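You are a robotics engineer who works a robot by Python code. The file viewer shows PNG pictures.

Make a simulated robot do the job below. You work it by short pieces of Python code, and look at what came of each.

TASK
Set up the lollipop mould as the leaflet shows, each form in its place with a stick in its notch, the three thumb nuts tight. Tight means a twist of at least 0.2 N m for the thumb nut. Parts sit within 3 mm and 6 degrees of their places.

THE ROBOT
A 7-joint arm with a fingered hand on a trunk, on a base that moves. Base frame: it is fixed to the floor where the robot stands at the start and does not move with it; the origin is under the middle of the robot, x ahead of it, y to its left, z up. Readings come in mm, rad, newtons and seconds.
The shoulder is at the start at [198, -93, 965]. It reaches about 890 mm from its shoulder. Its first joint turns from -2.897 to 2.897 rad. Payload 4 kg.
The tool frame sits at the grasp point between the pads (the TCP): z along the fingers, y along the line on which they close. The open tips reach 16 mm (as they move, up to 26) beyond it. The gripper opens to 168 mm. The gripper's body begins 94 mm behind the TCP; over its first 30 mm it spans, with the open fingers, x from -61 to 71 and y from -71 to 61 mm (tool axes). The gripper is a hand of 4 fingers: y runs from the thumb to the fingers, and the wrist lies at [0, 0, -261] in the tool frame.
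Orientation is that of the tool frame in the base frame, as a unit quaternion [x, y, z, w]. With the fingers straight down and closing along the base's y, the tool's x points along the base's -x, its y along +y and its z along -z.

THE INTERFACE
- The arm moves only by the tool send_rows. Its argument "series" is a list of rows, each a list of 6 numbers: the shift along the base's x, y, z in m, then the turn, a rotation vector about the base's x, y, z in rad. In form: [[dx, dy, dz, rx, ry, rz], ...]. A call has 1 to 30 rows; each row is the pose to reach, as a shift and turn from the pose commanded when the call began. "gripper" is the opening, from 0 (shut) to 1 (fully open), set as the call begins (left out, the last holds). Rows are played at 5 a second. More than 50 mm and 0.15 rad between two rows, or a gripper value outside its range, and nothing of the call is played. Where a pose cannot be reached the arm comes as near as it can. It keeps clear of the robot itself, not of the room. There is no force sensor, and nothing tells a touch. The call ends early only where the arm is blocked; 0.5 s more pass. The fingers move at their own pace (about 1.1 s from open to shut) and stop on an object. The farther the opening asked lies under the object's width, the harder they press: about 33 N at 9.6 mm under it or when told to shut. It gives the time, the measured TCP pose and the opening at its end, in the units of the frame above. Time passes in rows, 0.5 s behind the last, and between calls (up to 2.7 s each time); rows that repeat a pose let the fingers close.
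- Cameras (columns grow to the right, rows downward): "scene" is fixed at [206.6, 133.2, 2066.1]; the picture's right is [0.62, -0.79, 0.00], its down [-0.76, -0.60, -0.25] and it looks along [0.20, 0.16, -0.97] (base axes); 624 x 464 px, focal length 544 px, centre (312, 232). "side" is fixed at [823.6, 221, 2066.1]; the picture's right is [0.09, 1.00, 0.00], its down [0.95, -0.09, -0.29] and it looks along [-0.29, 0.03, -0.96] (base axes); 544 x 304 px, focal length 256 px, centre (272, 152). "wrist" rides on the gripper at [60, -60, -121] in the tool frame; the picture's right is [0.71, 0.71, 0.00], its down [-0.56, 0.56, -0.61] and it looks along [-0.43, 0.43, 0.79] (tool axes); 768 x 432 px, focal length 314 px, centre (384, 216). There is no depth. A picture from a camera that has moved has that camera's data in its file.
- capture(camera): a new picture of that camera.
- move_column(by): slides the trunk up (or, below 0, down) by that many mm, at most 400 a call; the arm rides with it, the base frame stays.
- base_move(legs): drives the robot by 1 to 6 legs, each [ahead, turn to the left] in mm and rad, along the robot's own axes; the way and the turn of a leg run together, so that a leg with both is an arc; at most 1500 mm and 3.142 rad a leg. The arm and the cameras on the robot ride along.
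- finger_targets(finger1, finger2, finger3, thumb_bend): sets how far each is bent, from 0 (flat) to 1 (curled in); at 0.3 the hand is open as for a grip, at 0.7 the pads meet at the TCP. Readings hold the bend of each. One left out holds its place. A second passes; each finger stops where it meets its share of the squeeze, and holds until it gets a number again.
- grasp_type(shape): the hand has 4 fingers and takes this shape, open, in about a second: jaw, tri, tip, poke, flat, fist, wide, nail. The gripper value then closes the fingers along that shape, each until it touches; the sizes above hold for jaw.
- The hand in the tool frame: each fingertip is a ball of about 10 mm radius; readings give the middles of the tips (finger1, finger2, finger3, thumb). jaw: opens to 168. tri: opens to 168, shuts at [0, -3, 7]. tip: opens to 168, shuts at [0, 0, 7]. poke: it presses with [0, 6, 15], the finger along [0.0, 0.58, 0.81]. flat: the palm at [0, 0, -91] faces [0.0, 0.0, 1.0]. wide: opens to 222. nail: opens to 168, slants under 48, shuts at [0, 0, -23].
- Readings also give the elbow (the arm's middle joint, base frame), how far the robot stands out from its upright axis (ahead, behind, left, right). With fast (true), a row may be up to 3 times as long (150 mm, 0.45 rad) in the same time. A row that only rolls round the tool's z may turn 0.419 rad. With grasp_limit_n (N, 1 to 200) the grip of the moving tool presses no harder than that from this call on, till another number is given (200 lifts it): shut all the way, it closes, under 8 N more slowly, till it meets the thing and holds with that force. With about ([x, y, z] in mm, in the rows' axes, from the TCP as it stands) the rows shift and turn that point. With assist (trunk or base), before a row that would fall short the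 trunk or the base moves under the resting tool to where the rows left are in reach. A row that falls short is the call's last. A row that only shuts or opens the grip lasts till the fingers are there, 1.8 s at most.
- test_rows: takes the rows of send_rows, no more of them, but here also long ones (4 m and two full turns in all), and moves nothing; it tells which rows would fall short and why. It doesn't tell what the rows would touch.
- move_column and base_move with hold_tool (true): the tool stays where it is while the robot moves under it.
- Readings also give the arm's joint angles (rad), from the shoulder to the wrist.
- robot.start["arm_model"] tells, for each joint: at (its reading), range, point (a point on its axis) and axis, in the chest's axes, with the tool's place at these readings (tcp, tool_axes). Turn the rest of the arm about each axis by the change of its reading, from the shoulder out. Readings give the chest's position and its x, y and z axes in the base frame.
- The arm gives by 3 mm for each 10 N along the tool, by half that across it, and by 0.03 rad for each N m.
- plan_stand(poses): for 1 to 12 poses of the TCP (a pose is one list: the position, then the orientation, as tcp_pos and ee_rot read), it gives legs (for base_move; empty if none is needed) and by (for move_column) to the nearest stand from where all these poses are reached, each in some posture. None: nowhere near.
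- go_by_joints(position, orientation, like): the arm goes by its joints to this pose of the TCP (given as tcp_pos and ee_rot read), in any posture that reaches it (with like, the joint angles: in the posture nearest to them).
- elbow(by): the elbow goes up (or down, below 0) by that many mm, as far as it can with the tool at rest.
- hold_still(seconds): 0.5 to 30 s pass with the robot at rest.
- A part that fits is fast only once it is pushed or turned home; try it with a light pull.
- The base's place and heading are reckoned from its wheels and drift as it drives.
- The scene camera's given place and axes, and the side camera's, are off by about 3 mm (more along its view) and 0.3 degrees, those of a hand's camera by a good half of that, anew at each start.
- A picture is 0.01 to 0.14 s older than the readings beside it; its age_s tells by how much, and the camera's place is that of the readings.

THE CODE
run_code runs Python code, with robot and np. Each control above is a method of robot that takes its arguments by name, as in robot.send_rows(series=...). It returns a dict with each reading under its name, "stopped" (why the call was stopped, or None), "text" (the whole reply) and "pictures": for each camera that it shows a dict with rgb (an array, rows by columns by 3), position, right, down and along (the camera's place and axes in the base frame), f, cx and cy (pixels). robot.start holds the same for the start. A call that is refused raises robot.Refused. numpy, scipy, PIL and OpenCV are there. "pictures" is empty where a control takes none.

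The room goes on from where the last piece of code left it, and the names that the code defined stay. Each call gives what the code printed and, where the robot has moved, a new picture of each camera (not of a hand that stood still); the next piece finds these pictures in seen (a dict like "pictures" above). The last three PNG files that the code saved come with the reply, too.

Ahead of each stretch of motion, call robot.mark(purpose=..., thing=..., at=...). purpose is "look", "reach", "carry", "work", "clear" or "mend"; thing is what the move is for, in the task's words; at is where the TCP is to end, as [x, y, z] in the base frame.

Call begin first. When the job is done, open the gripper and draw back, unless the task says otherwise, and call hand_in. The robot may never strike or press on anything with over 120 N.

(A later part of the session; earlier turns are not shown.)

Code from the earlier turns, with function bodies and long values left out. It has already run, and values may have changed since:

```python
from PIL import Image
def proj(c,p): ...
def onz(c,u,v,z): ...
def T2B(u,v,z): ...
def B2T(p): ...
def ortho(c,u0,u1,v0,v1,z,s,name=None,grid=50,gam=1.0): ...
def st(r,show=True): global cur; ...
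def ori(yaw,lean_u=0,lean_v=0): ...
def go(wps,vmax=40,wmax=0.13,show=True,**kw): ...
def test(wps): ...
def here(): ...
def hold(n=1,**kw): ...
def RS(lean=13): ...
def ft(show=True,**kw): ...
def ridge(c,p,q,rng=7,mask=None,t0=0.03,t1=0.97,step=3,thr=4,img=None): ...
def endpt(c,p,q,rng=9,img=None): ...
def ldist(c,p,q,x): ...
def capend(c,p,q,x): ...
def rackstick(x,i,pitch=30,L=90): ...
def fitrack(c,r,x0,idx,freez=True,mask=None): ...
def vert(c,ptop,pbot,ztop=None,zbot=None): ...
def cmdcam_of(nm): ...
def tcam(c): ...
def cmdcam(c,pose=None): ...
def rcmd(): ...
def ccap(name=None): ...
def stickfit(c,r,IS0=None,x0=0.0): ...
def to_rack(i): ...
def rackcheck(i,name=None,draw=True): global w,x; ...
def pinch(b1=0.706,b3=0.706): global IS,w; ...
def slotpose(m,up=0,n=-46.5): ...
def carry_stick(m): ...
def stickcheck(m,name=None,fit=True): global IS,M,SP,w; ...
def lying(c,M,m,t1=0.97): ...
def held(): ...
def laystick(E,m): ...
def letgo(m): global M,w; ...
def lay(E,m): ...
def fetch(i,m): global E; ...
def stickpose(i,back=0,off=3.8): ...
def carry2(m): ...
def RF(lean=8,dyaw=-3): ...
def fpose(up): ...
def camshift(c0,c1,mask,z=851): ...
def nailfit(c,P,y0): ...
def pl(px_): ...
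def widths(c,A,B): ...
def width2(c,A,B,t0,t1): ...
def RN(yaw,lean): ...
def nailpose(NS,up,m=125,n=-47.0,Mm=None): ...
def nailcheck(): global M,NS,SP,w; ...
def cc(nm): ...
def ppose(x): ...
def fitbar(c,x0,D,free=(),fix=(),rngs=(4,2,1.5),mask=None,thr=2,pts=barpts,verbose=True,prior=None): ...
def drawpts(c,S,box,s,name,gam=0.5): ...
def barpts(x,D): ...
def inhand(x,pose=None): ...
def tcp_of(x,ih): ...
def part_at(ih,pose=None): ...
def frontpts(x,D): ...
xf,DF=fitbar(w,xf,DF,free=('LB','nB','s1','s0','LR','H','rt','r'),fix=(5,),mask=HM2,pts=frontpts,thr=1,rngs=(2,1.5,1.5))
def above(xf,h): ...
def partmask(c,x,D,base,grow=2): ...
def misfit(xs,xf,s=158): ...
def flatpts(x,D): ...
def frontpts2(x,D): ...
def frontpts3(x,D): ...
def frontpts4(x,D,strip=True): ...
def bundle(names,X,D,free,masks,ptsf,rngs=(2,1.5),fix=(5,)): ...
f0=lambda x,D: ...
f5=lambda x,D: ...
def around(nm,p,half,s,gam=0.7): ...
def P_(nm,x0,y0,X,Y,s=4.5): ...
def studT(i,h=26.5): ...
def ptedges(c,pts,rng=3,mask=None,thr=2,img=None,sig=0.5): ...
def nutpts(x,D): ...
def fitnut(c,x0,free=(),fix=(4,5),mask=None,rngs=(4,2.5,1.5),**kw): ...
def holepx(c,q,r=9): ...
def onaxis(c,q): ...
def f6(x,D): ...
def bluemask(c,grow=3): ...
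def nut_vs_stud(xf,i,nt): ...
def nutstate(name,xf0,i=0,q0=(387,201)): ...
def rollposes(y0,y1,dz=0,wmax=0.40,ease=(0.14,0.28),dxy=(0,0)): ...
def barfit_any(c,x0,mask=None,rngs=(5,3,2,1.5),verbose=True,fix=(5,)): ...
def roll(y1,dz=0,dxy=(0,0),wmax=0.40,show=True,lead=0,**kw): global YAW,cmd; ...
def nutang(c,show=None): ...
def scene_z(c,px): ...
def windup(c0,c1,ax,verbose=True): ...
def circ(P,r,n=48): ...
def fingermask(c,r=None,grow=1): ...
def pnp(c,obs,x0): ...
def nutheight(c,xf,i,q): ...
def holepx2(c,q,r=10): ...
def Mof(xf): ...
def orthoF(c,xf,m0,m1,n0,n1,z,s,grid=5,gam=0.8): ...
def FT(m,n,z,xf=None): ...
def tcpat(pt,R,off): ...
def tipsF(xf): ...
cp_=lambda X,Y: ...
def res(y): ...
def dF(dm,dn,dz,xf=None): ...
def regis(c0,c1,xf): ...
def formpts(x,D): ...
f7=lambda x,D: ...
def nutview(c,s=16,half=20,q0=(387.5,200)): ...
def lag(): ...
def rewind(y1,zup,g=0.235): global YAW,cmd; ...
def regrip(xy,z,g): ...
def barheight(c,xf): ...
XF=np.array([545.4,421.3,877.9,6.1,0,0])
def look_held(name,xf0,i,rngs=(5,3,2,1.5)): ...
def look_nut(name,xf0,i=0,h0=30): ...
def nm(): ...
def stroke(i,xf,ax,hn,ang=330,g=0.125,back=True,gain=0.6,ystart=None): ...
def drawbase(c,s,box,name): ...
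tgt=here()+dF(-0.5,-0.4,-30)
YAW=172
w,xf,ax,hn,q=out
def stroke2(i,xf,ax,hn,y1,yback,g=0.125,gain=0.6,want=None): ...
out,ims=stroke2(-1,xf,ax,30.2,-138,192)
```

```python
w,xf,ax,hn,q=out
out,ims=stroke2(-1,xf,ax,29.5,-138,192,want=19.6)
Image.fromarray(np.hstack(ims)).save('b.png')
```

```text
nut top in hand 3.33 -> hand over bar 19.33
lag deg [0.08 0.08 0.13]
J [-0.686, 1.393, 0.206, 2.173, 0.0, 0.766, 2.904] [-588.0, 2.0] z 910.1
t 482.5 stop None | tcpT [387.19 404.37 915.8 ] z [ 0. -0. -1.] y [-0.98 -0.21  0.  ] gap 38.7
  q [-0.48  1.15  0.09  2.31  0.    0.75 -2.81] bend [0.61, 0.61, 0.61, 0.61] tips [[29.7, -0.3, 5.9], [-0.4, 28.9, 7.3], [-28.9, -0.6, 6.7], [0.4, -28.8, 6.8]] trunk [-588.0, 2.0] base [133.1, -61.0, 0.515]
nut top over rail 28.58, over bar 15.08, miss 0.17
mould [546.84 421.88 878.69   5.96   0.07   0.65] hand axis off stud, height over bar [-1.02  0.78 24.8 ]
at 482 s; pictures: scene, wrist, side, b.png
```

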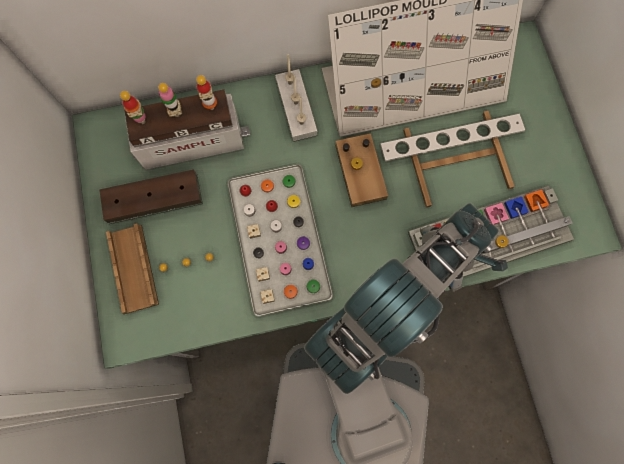

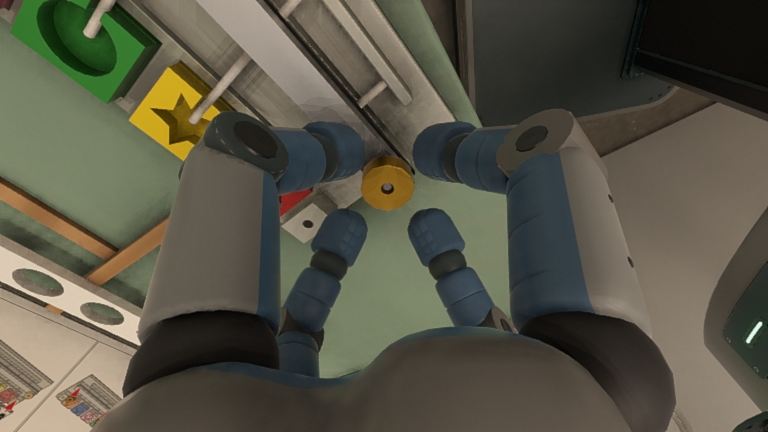

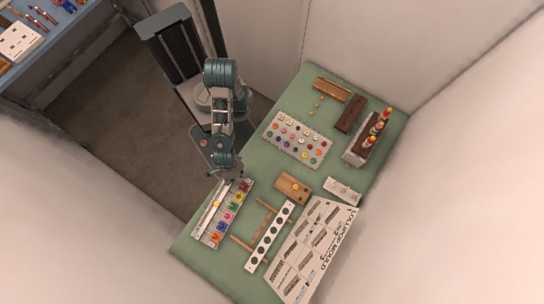

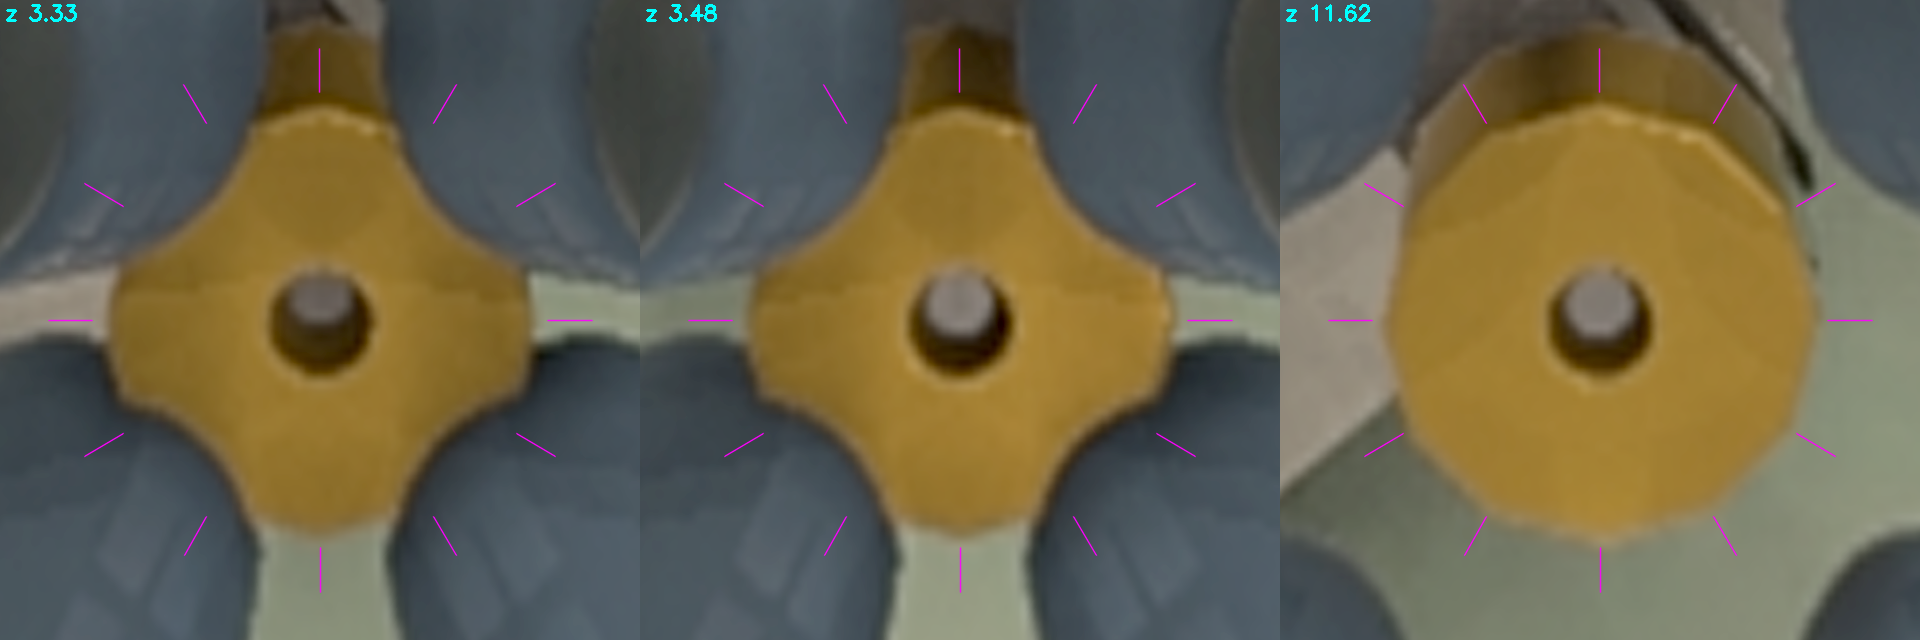

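```python
w,xf,ax,hn,q=out
tgt=here()+dF(-0.55*ax[0],-0.55*ax[1],-5.3)
regrip(tgt[:2],tgt[2],0.125);w0=ccap(nm());ims=[nutview(w0)]
r=roll(YAW-195,wmax=0.38,show=False);w1=ccap(nm());l=lag();ims.append(nutview(w1));print(cur['joint angles'],cur['tcp_pos'][2])
Image.fromarray(np.hstack(ims)).save('b.png')
```

```text
lag deg [0.16 0.2  0.14]
[-0.646, 1.349, 0.188, 2.204, 0.0, 0.754, 0.552] 908.3
at 489 s; pictures: scene, wrist, side, b.png
```

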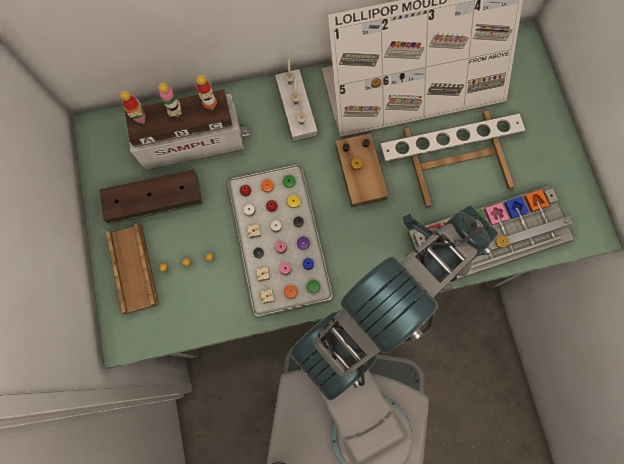

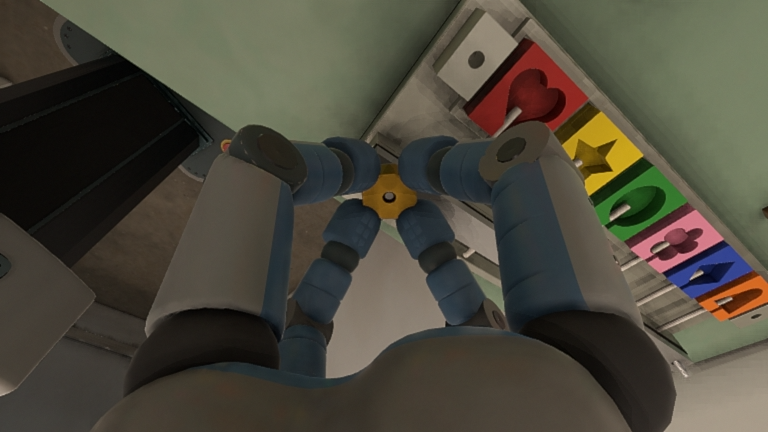

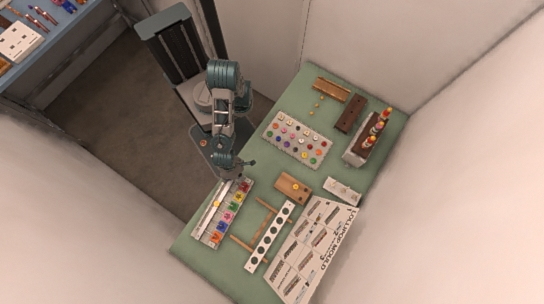

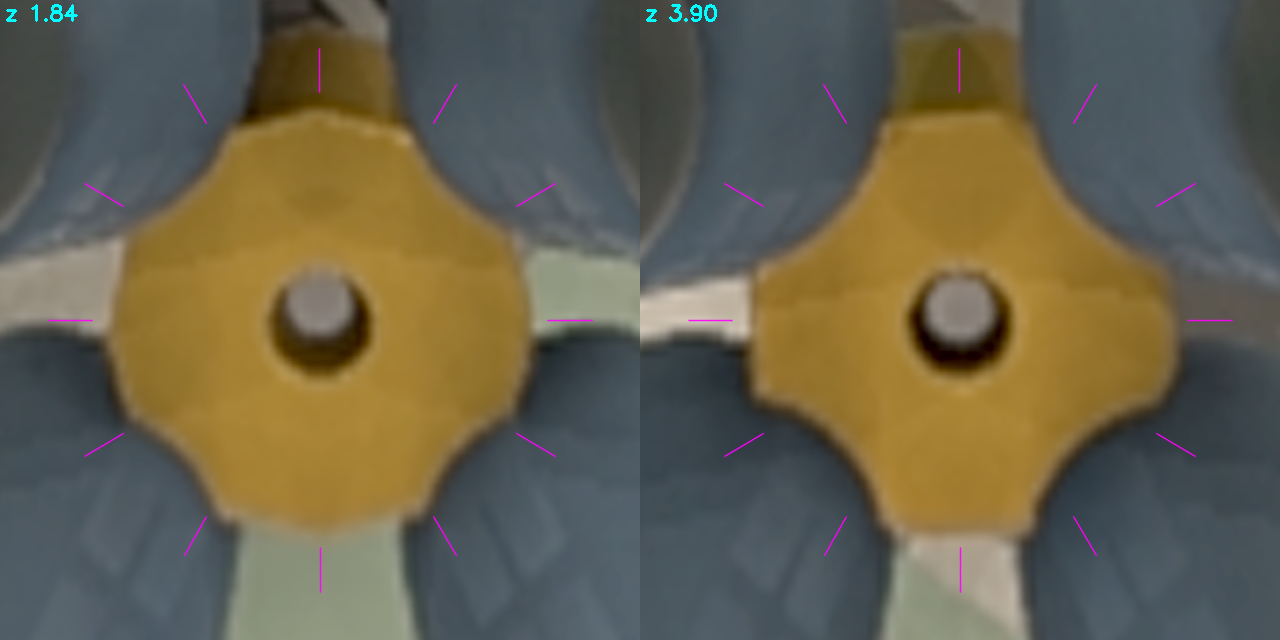

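```python
w2,xf2,d=look_held(nm(),xf,-1)
drawpts(w2,f7(xf2,DF),(300,0,768,380),2.5,'a.png',0.7)
print(cur['text']);print(here(),YAW)
```

```text
mould [545.51 421.08 880.45   6.02   0.05   0.55] in hand [-0.11 -0.11  3.88] nut top off stud, over bar [ 0.37  0.37 13.81]
time: 488.6
tcp_pos: [556.2, 64.4, 908.3]
ee_rot: [0.915, 0.402, -0.001, -0.002]
finger_gap: 24.3
shape: jaw
bend: [0.65, 0.66, 0.66, 0.65]
fingertips: [[20.5, 0.0, 5.1], [0.2, 19.5, 5.2], [-18.1, 0.3, 5.4], [0.1, -18.3, 5.6]]
joint angles: [-0.646, 1.349, 0.188, 2.204, 0.0, 0.754, 0.552]
elbow: [337.2, 105.9, 1353.9]
joints allow a turn about the tool's z of: [2.443, -3.491]
trunk travel left (down, up): [-588.0, 2.0]
robot x, y, heading: [133.1, -61.0, 0.515]
stands out: [497.0, 258.0, 267.0, 267.0]
chest position: [136.9, -60.1, 1104.5]
chest axes: [[0.8722, 0.4891, -0.0004], [-0.4891, 0.8722, 0.0], [0.0003, 0.0002, 1.0]]
[388.82 404.75 911.52] -3
at 489 s; pictures: a.png
```

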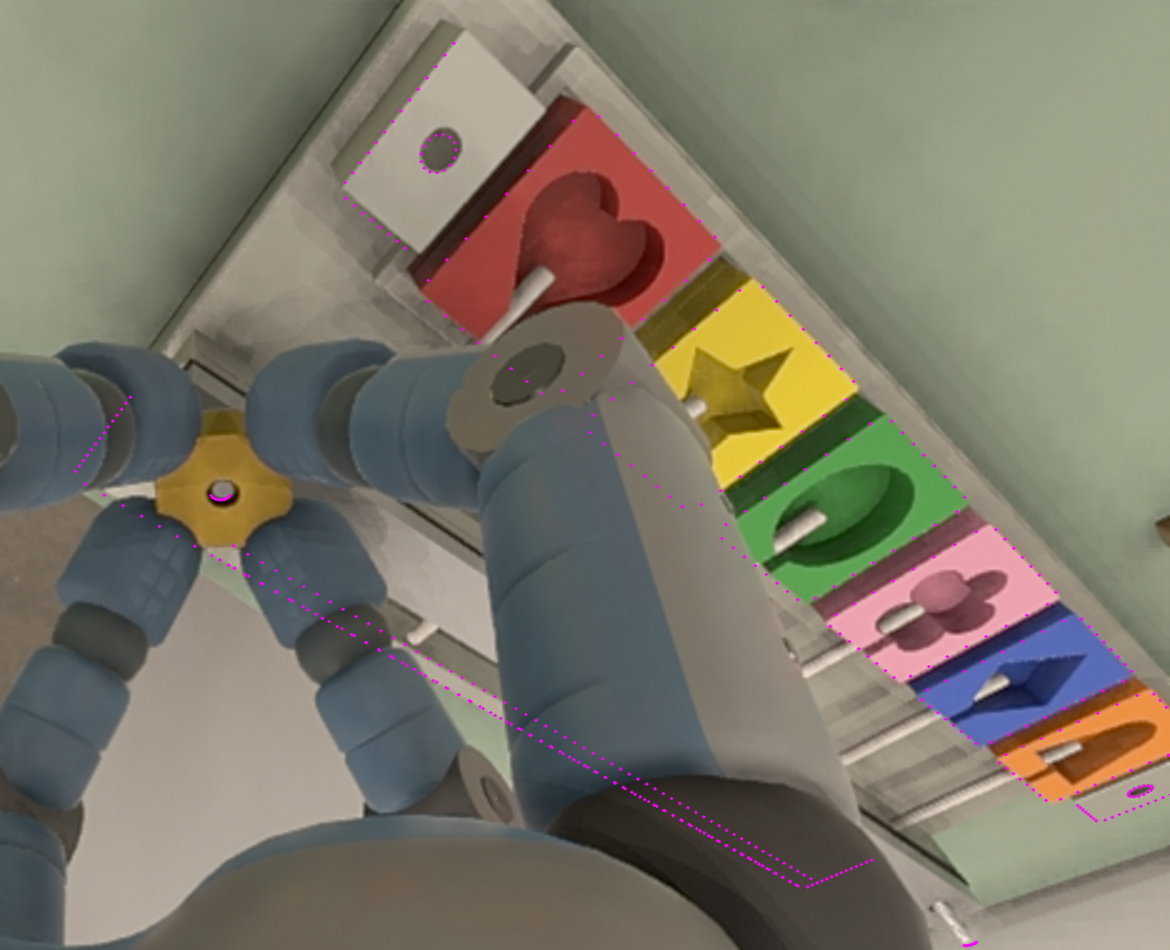

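```python
wa=ccap(nm())
r=roll(YAW-15,wmax=0.1,show=False);wb=ccap(nm());l=lag();print(cur['joint angles'],cur['tcp_pos'][2],cur['fingertips'])
Image.fromarray(np.hstack([nutview(wa),nutview(wb)])).save('b.png')
```

```text
lag deg [-0.17  0.19  0.33]
[-0.654, 1.353, 0.19, 2.201, 0.005, 0.754, 0.808] 908.6 [[20.5, 0.0, 5.1], [0.2, 19.5, 5.2], [-18.1, 0.3, 5.4], [0.1, -18.3, 5.6]]
at 490 s; pictures: scene, wrist, side, b.png
```

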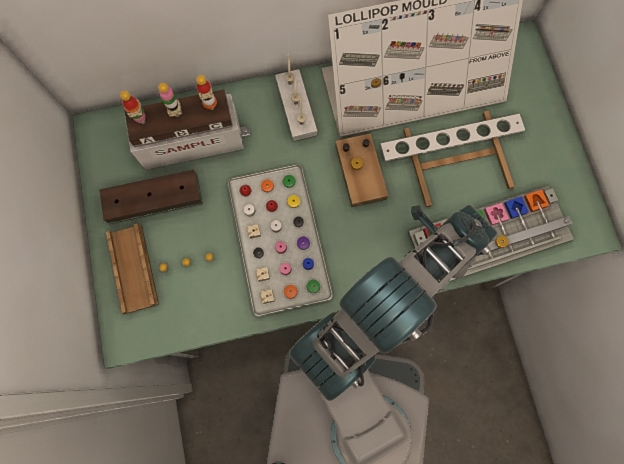

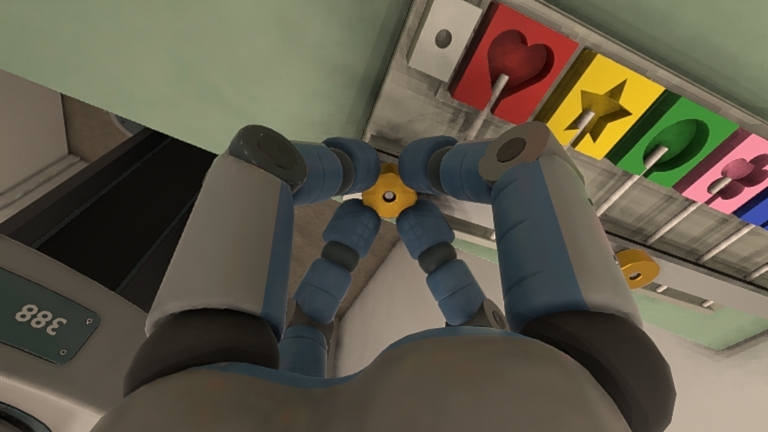

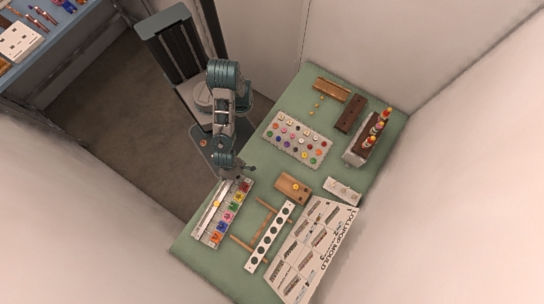

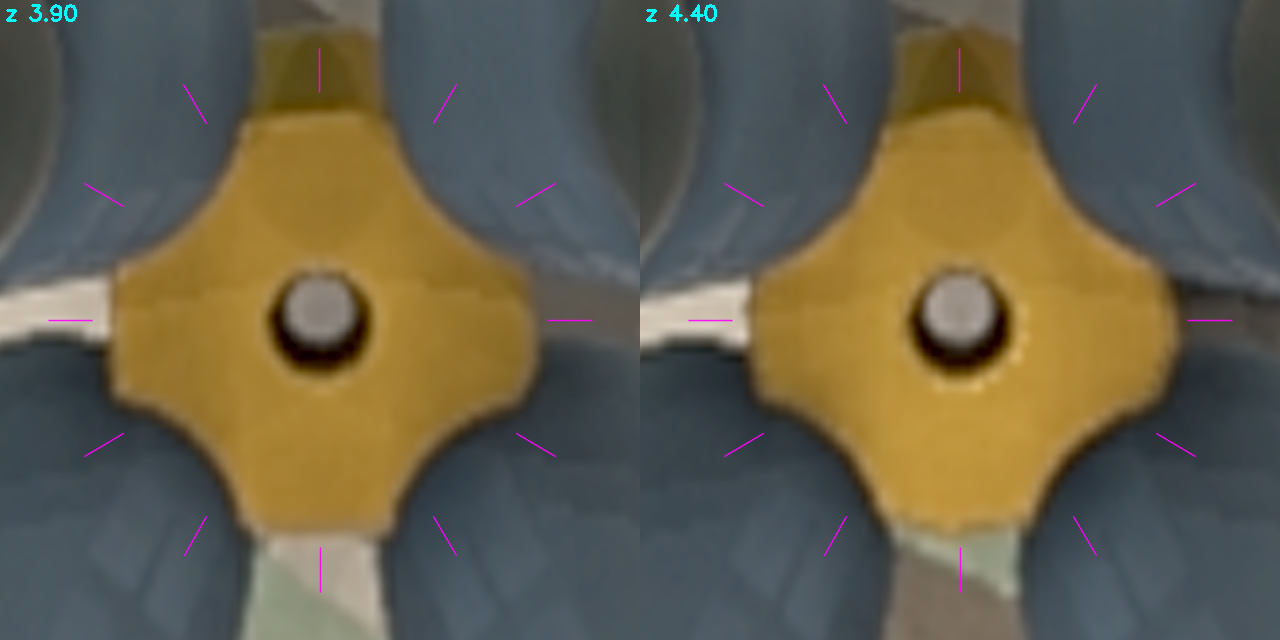

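```python
wa=wb
r=roll(YAW-22,dz=-1.5,wmax=0.1,show=False,lead=1,gripper=0.105);wb=ccap(nm());l=lag();print(cur['joint angles'],cur['tcp_pos'][2],cur['fingertips'],cur['finger_gap'])
Image.fromarray(np.hstack([nutview(wa),nutview(wb)])).save('b.png')
```

```text
lag deg [-0.01  0.11  0.72]
[-0.658, 1.361, 0.194, 2.197, 0.0, 0.752, 1.187] 908.2 [[18.1, 0.0, 4.6], [0.2, 18.6, 5.0], [-18.6, 0.1, 5.1], [0.1, -18.3, 5.6]] 24.3
at 491 s; pictures: scene, wrist, side, b.png
```

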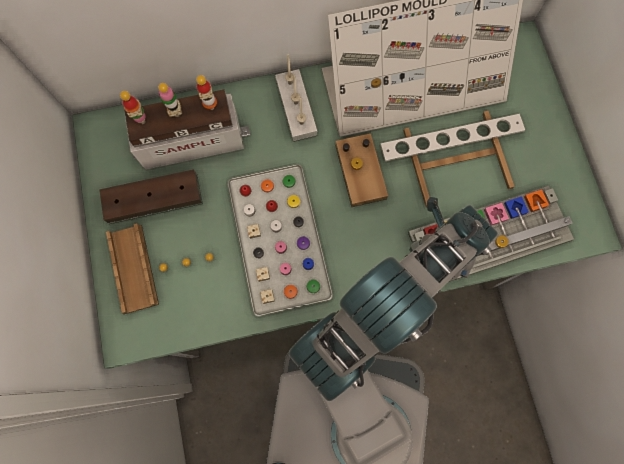

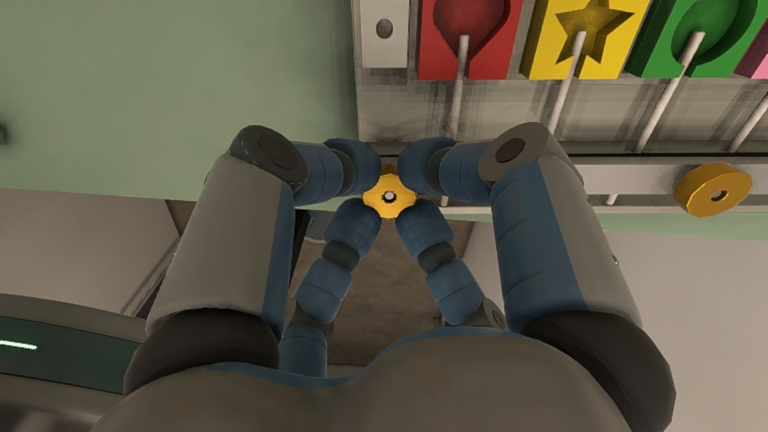

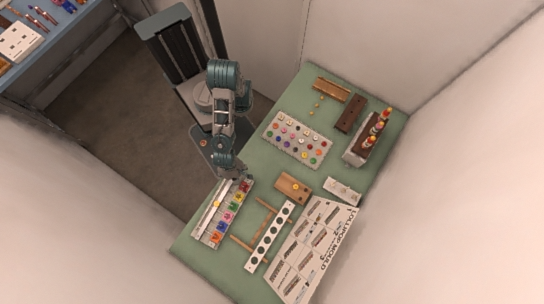

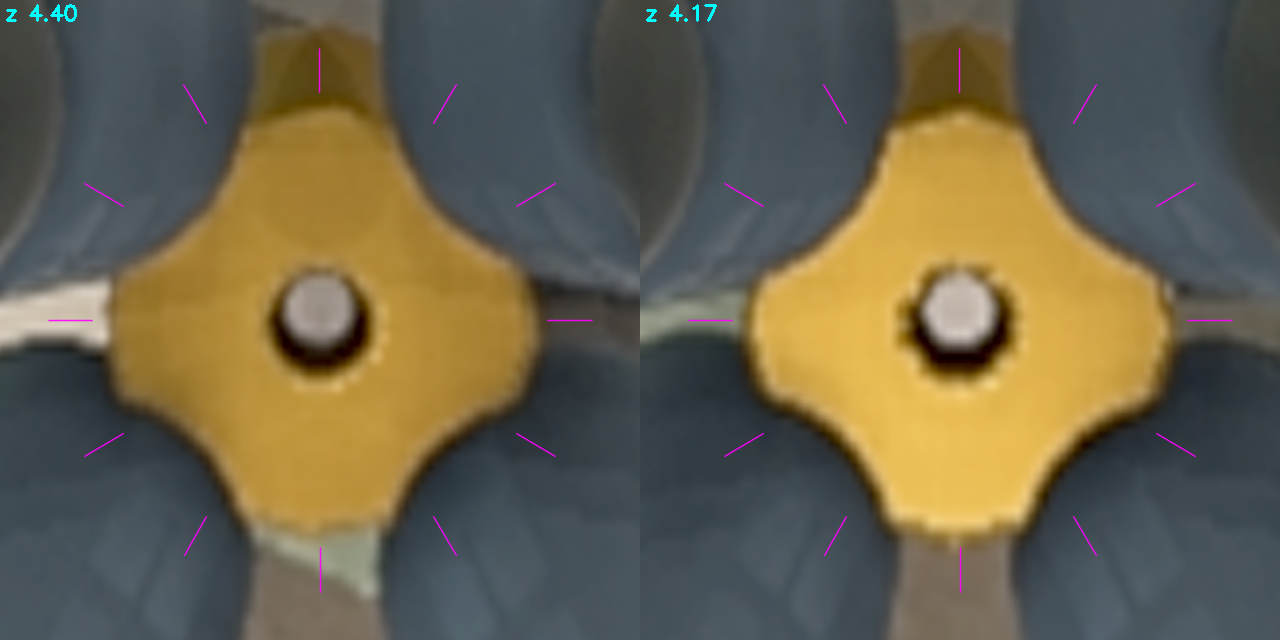

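```python
wa=wb
r=roll(YAW-20,wmax=0.1,show=False);wb=ccap(nm());l=lag();print(cur['joint angles'],cur['tcp_pos'][2],cur['fingertips'],cur['finger_gap'])
Image.fromarray(np.hstack([nutview(wa),nutview(wb)])).save('b.png')
```

```text
lag deg [-0.24 -0.09  0.98]
[-0.667, 1.367, 0.195, 2.196, 0.005, 0.75, 1.531] 908.2 [[20.8, -0.2, 4.9], [0.2, 18.6, 5.0], [-18.9, 0.4, 5.1], [-0.2, -19.5, 5.8]] 24.8
at 492 s; pictures: scene, wrist, side, b.png
```

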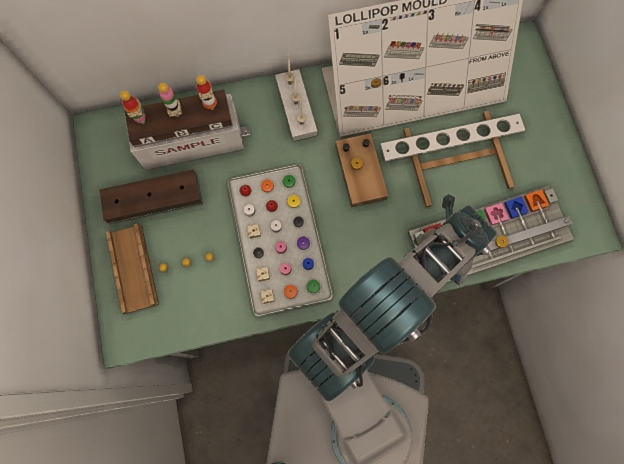

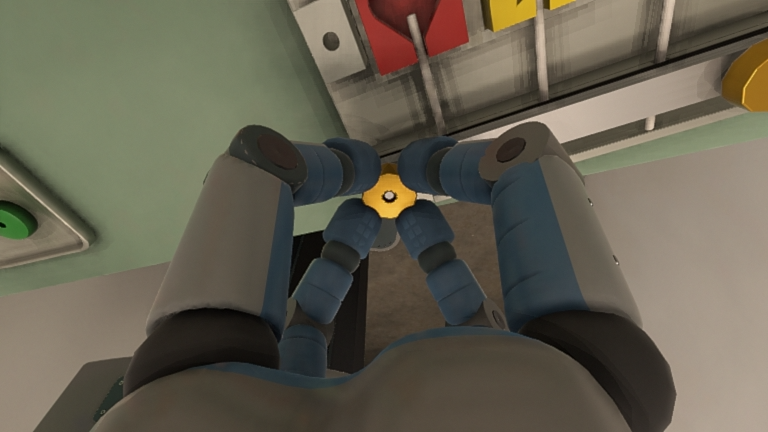

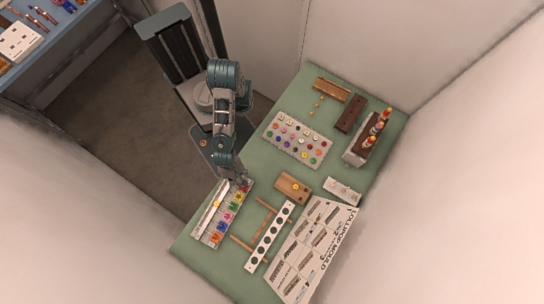

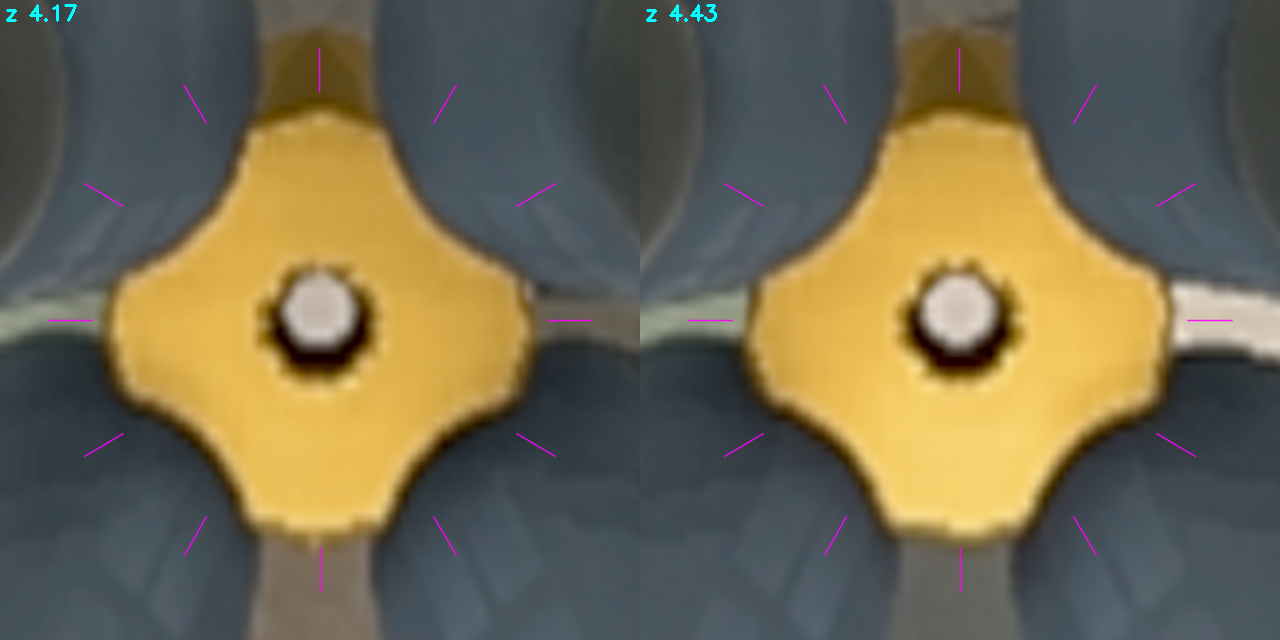

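```python
robot.mark(purpose='clear',thing='left thumb nut',at=[float(x) for x in cmd[0]])
hold(1,gripper=0.235);wc=ccap(nm());lag()
d=windup(wb,wc,here());print('twist',-np.radians(d[5])/0.03)
out=look_nut(nm(),xf,-1,28);w,xf,ax,hn,q=out
Image.fromarray(np.hstack([nutview(wb),nutview(wc,q0=q)])).save('b.png')
```

```text
t 494.2 stop None | tcpT [387.68 403.61 908.3 ] z [ 0.   -0.01 -1.  ] y [ 0.5  -0.86  0.01] gap 39.0
  q [-0.67  1.37  0.2   2.2   0.01  0.75  1.55] bend [0.61, 0.61, 0.61, 0.61] tips [[29.4, 0.4, 6.0], [-0.4, 29.2, 6.5], [-30.1, 0.3, 6.5], [-0.4, -29.8, 7.5]] trunk [-588.0, 2.0] base [133.1, -61.0, 0.515]
lag deg [-0.34  0.03  0.06]
shift [ 1.02 -0.94 -0.46] turn [-0.02 -0.04 -1.07] n 125 med 0.29
twist 0.6220323418119862
nut top over rail 27.56, over bar 14.06, miss 0.33
mould [544.28 421.68 876.43   5.42  -1.51  -0.23] hand axis off stud, height over bar [ 0.14 -2.05 15.94]
at 494 s; pictures: scene, wrist, side, b.png
```

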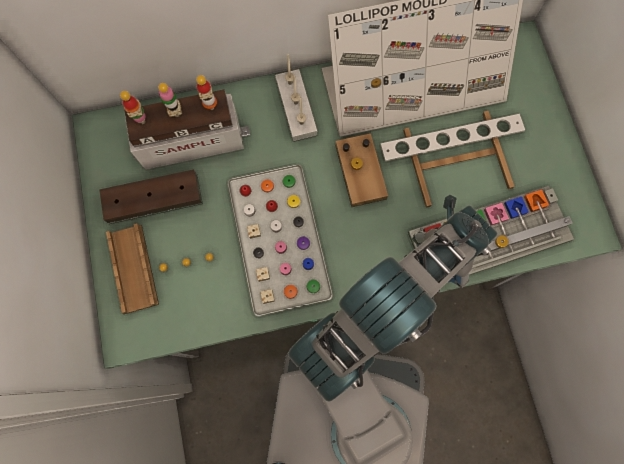

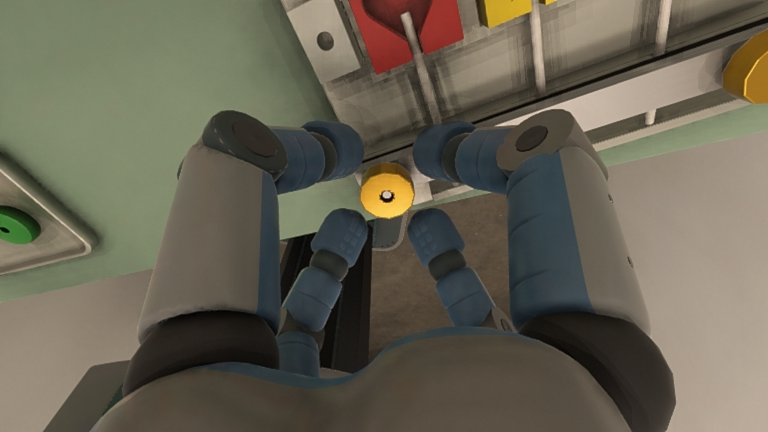

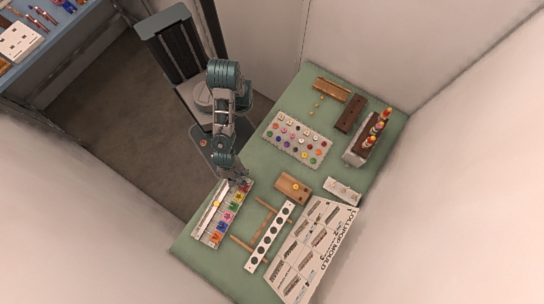

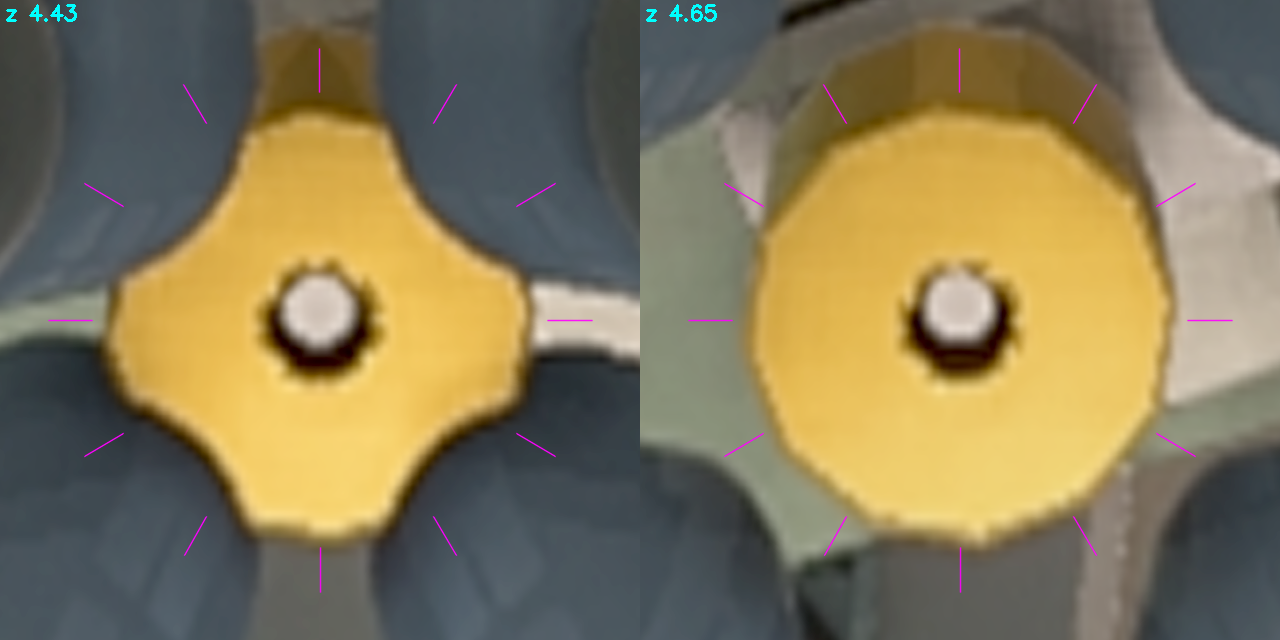

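```python
h=here();P3=np.array([279.5,673,892.])
wps=[(h+[0,0,30],ori(YAW)),(np.array([350,490,975.]),ori(-20)),(P3+[8,-25,62],ori(62)),(P3+[0,0,38],ori(81.5))]
test(wps)
```

```text
every row is in reach
fingertips at the last pose, as now bent (base frame): [[624.0, 361.0, 923.0], [665.0, 359.0, 923.0], [663.0, 318.0, 922.0], [621.0, 319.0, 922.0]]
at 494 s; pictures: scene, wrist, side
```

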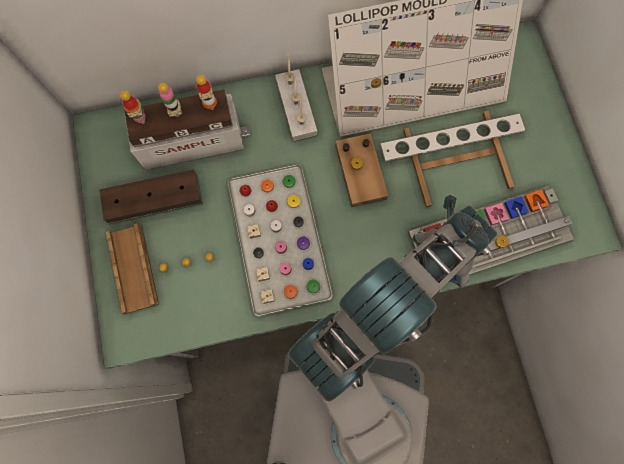

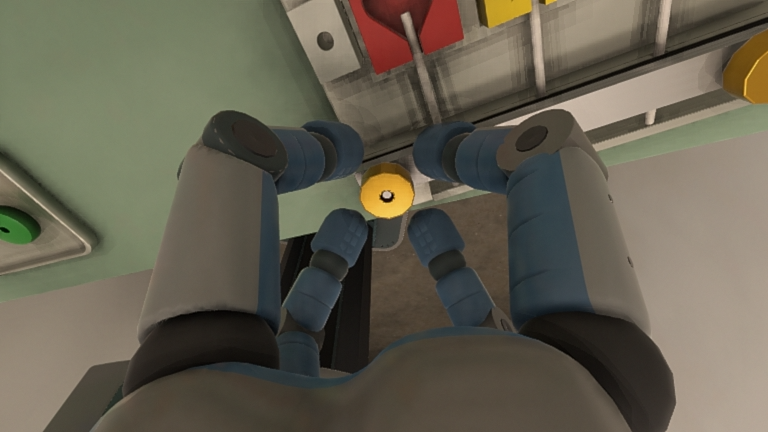

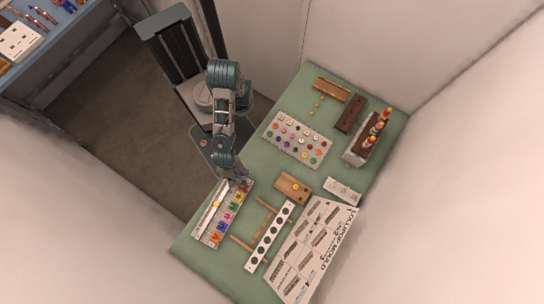

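```python
robot.mark(purpose='reach',thing='third thumb nut',at=[float(x) for x in T2B(*P3)])
go(wps,vmax=42,wmax=0.145);YAW=81.5
nW=nm();w=ccap(nW);print(nW)
q0=proj(w,T2B(*P3[:2],891));print(q0);q=holepx2(w,q0);print(q,B2T(onz(w,*q,891)))
Image.fromarray(nutview(w,q0=q)).save('b.png')
ortho(w,230,380,630,760,891,7,'a.png',grid=10,gam=0.7);
```

```text
t 498.6 stop None | tcpT [278.97 670.91 931.  ] z [-0.  0. -1.] y [0.15 0.99 0.  ] gap 39.0
  q [-0.63  0.62  0.59  1.5  -0.01  1.04 -0.21] bend [0.61, 0.61, 0.61, 0.61] tips [[29.4, 0.4, 6.0], [-0.4, 29.2, 6.5], [-30.1, 0.3, 6.5], [-0.4, -29.8, 7.5]] trunk [-588.0, 2.0] base [133.1, -61.0, 0.515]
W150
[388.75 162.37]
[389.53 164.32] [280.24 674.11 891.  ]
at 499 s; pictures: scene, wrist, side, b.png, a.png
```

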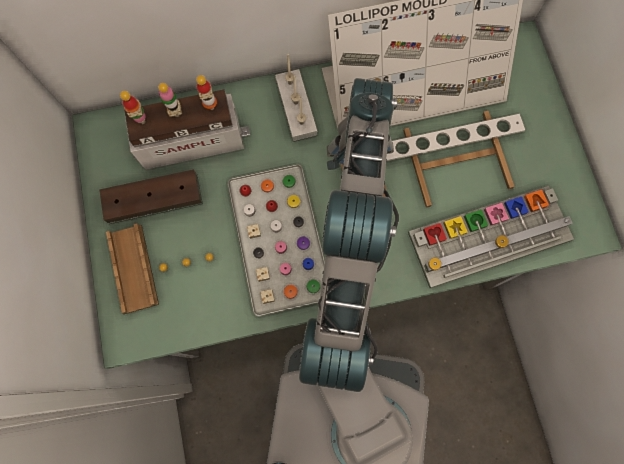

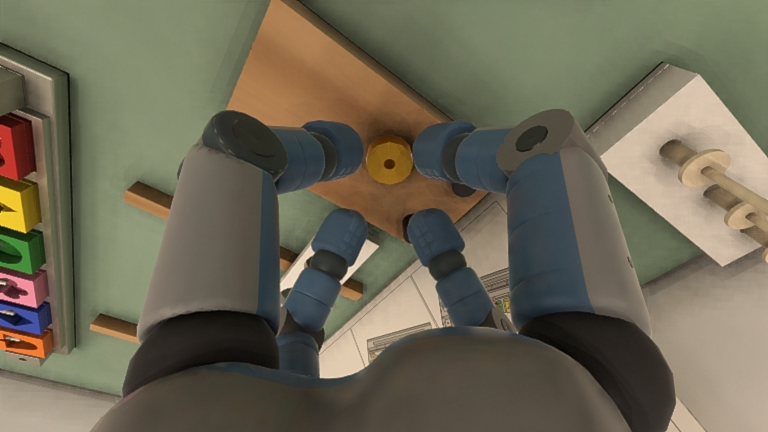

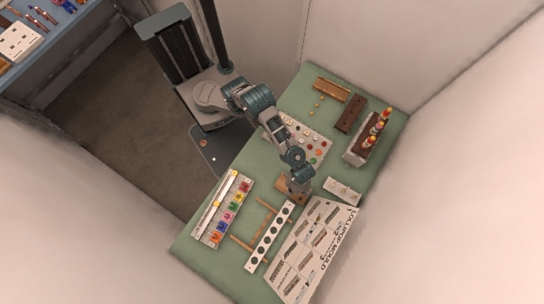

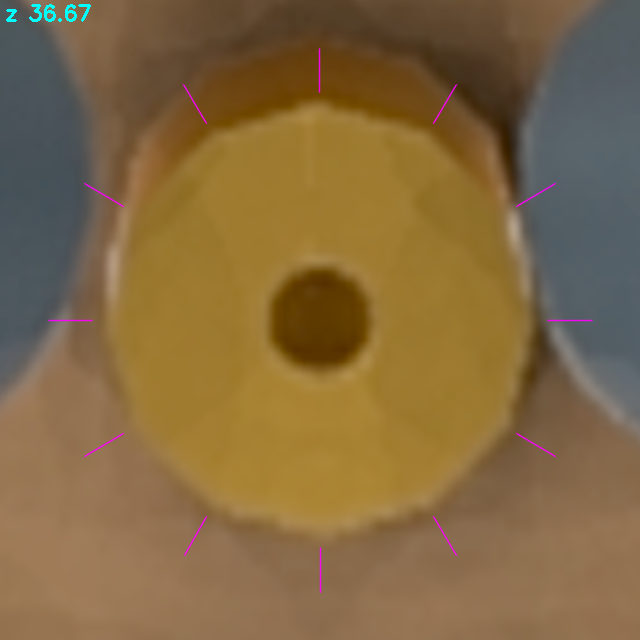

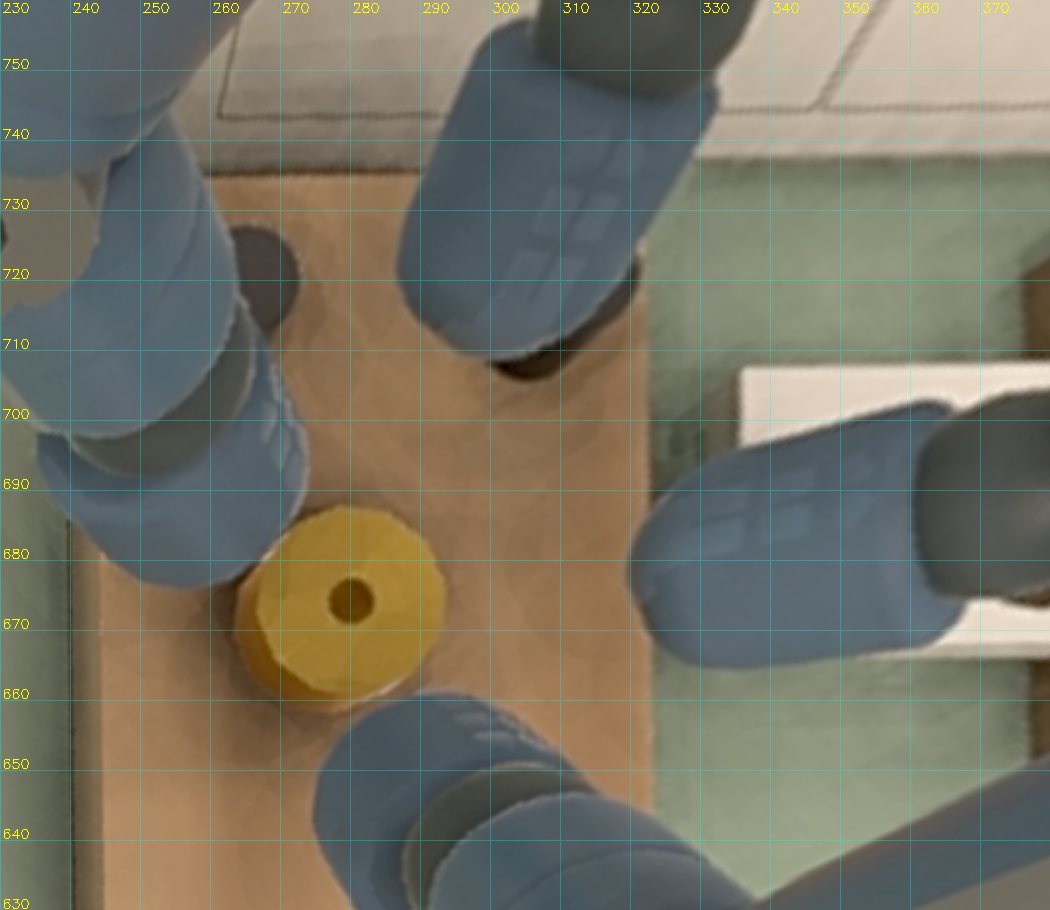

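```python
go([(np.array([280.0,674.0,892.5]),ori(81.5))],vmax=22)
nW=nm();w=ccap(nW);print(nW)
q=holepx2(w,proj(w,T2B(280,674,891)));print(q,B2T(onz(w,*q,891)),onaxis(w,q))
Image.fromarray(nutview(w,q0=q)).save('b.png')
```

```text
t 499.7 stop None | tcpT [278.02 673.63 894.5 ] z [-0.  0. -1.] y [0.15 0.99 0.  ] gap 39.2
  q [-0.63  0.62  0.66  1.53 -0.    0.96 -0.21] bend [0.61, 0.61, 0.61, 0.61] tips [[29.4, 0.4, 6.0], [-0.4, 29.2, 6.5], [-30.1, 0.3, 6.5], [-0.4, -29.0, 6.4]] trunk [-588.0, 2.0] base [133.1, -61.0, 0.515]
W151
[387.04 200.14] [280.77 673.02 891.  ] [-0.89 -0.87  1.48]
at 500 s; pictures: scene, wrist, side, b.png
```

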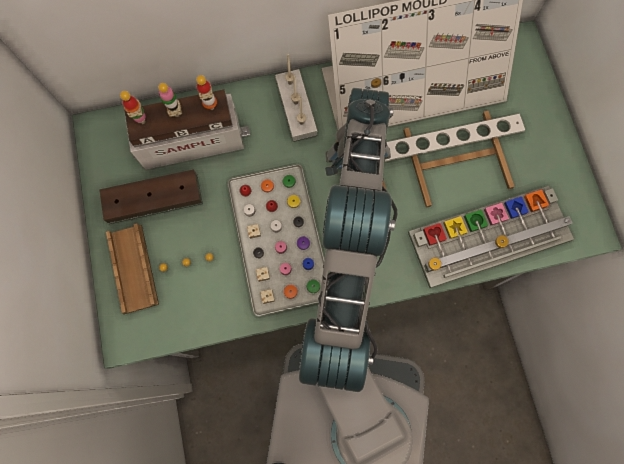

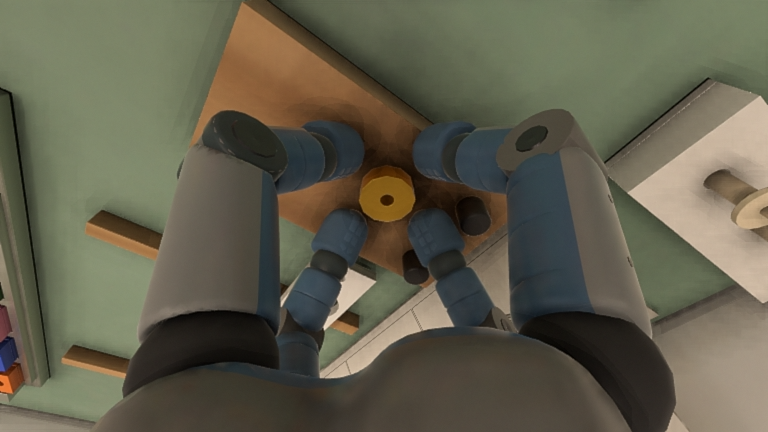

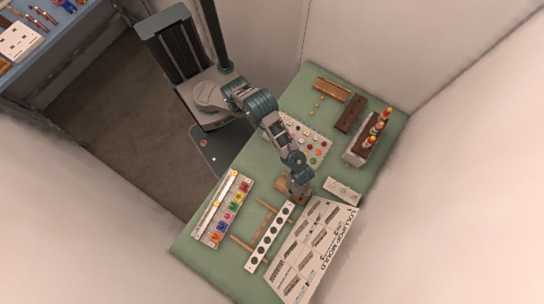

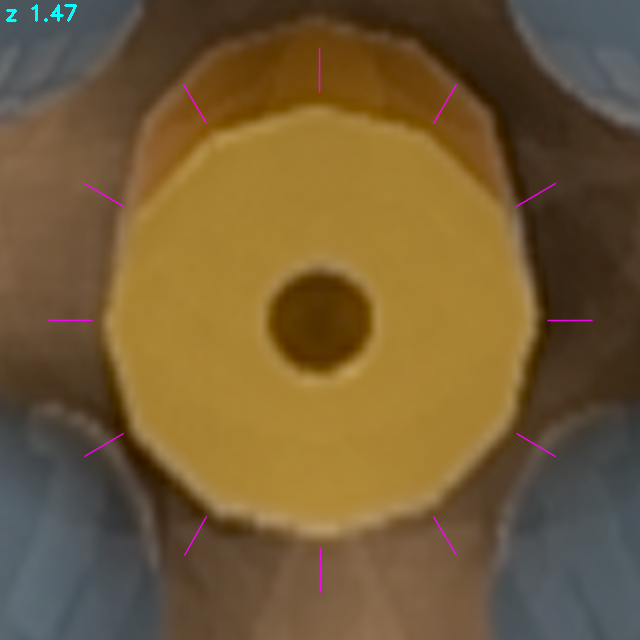

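```python
hold(2,gripper=0.125)
nW=nm();w0=ccap(nW);print(nW)
Image.fromarray(nutview(w0)).save('b.png')
print(proj(w0,T2B(263,721,891)))
```

```text
t 500.6 stop None | tcpT [278.22 673.54 894.7 ] z [-0.  0. -1.] y [0.15 0.99 0.  ] gap 22.1
  q [-0.63  0.62  0.66  1.53 -0.    0.95 -0.21] bend [0.64, 0.64, 0.64, 0.65] tips [[21.5, -0.1, 7.3], [0.5, 22.0, 6.8], [-21.7, 0.6, 6.7], [0.5, -21.3, 6.2]] trunk [-588.0, 2.0] base [133.0, -61.0, 0.515]
W152
[483.93 223.16]
at 501 s; pictures: scene, wrist, side, b.png
```

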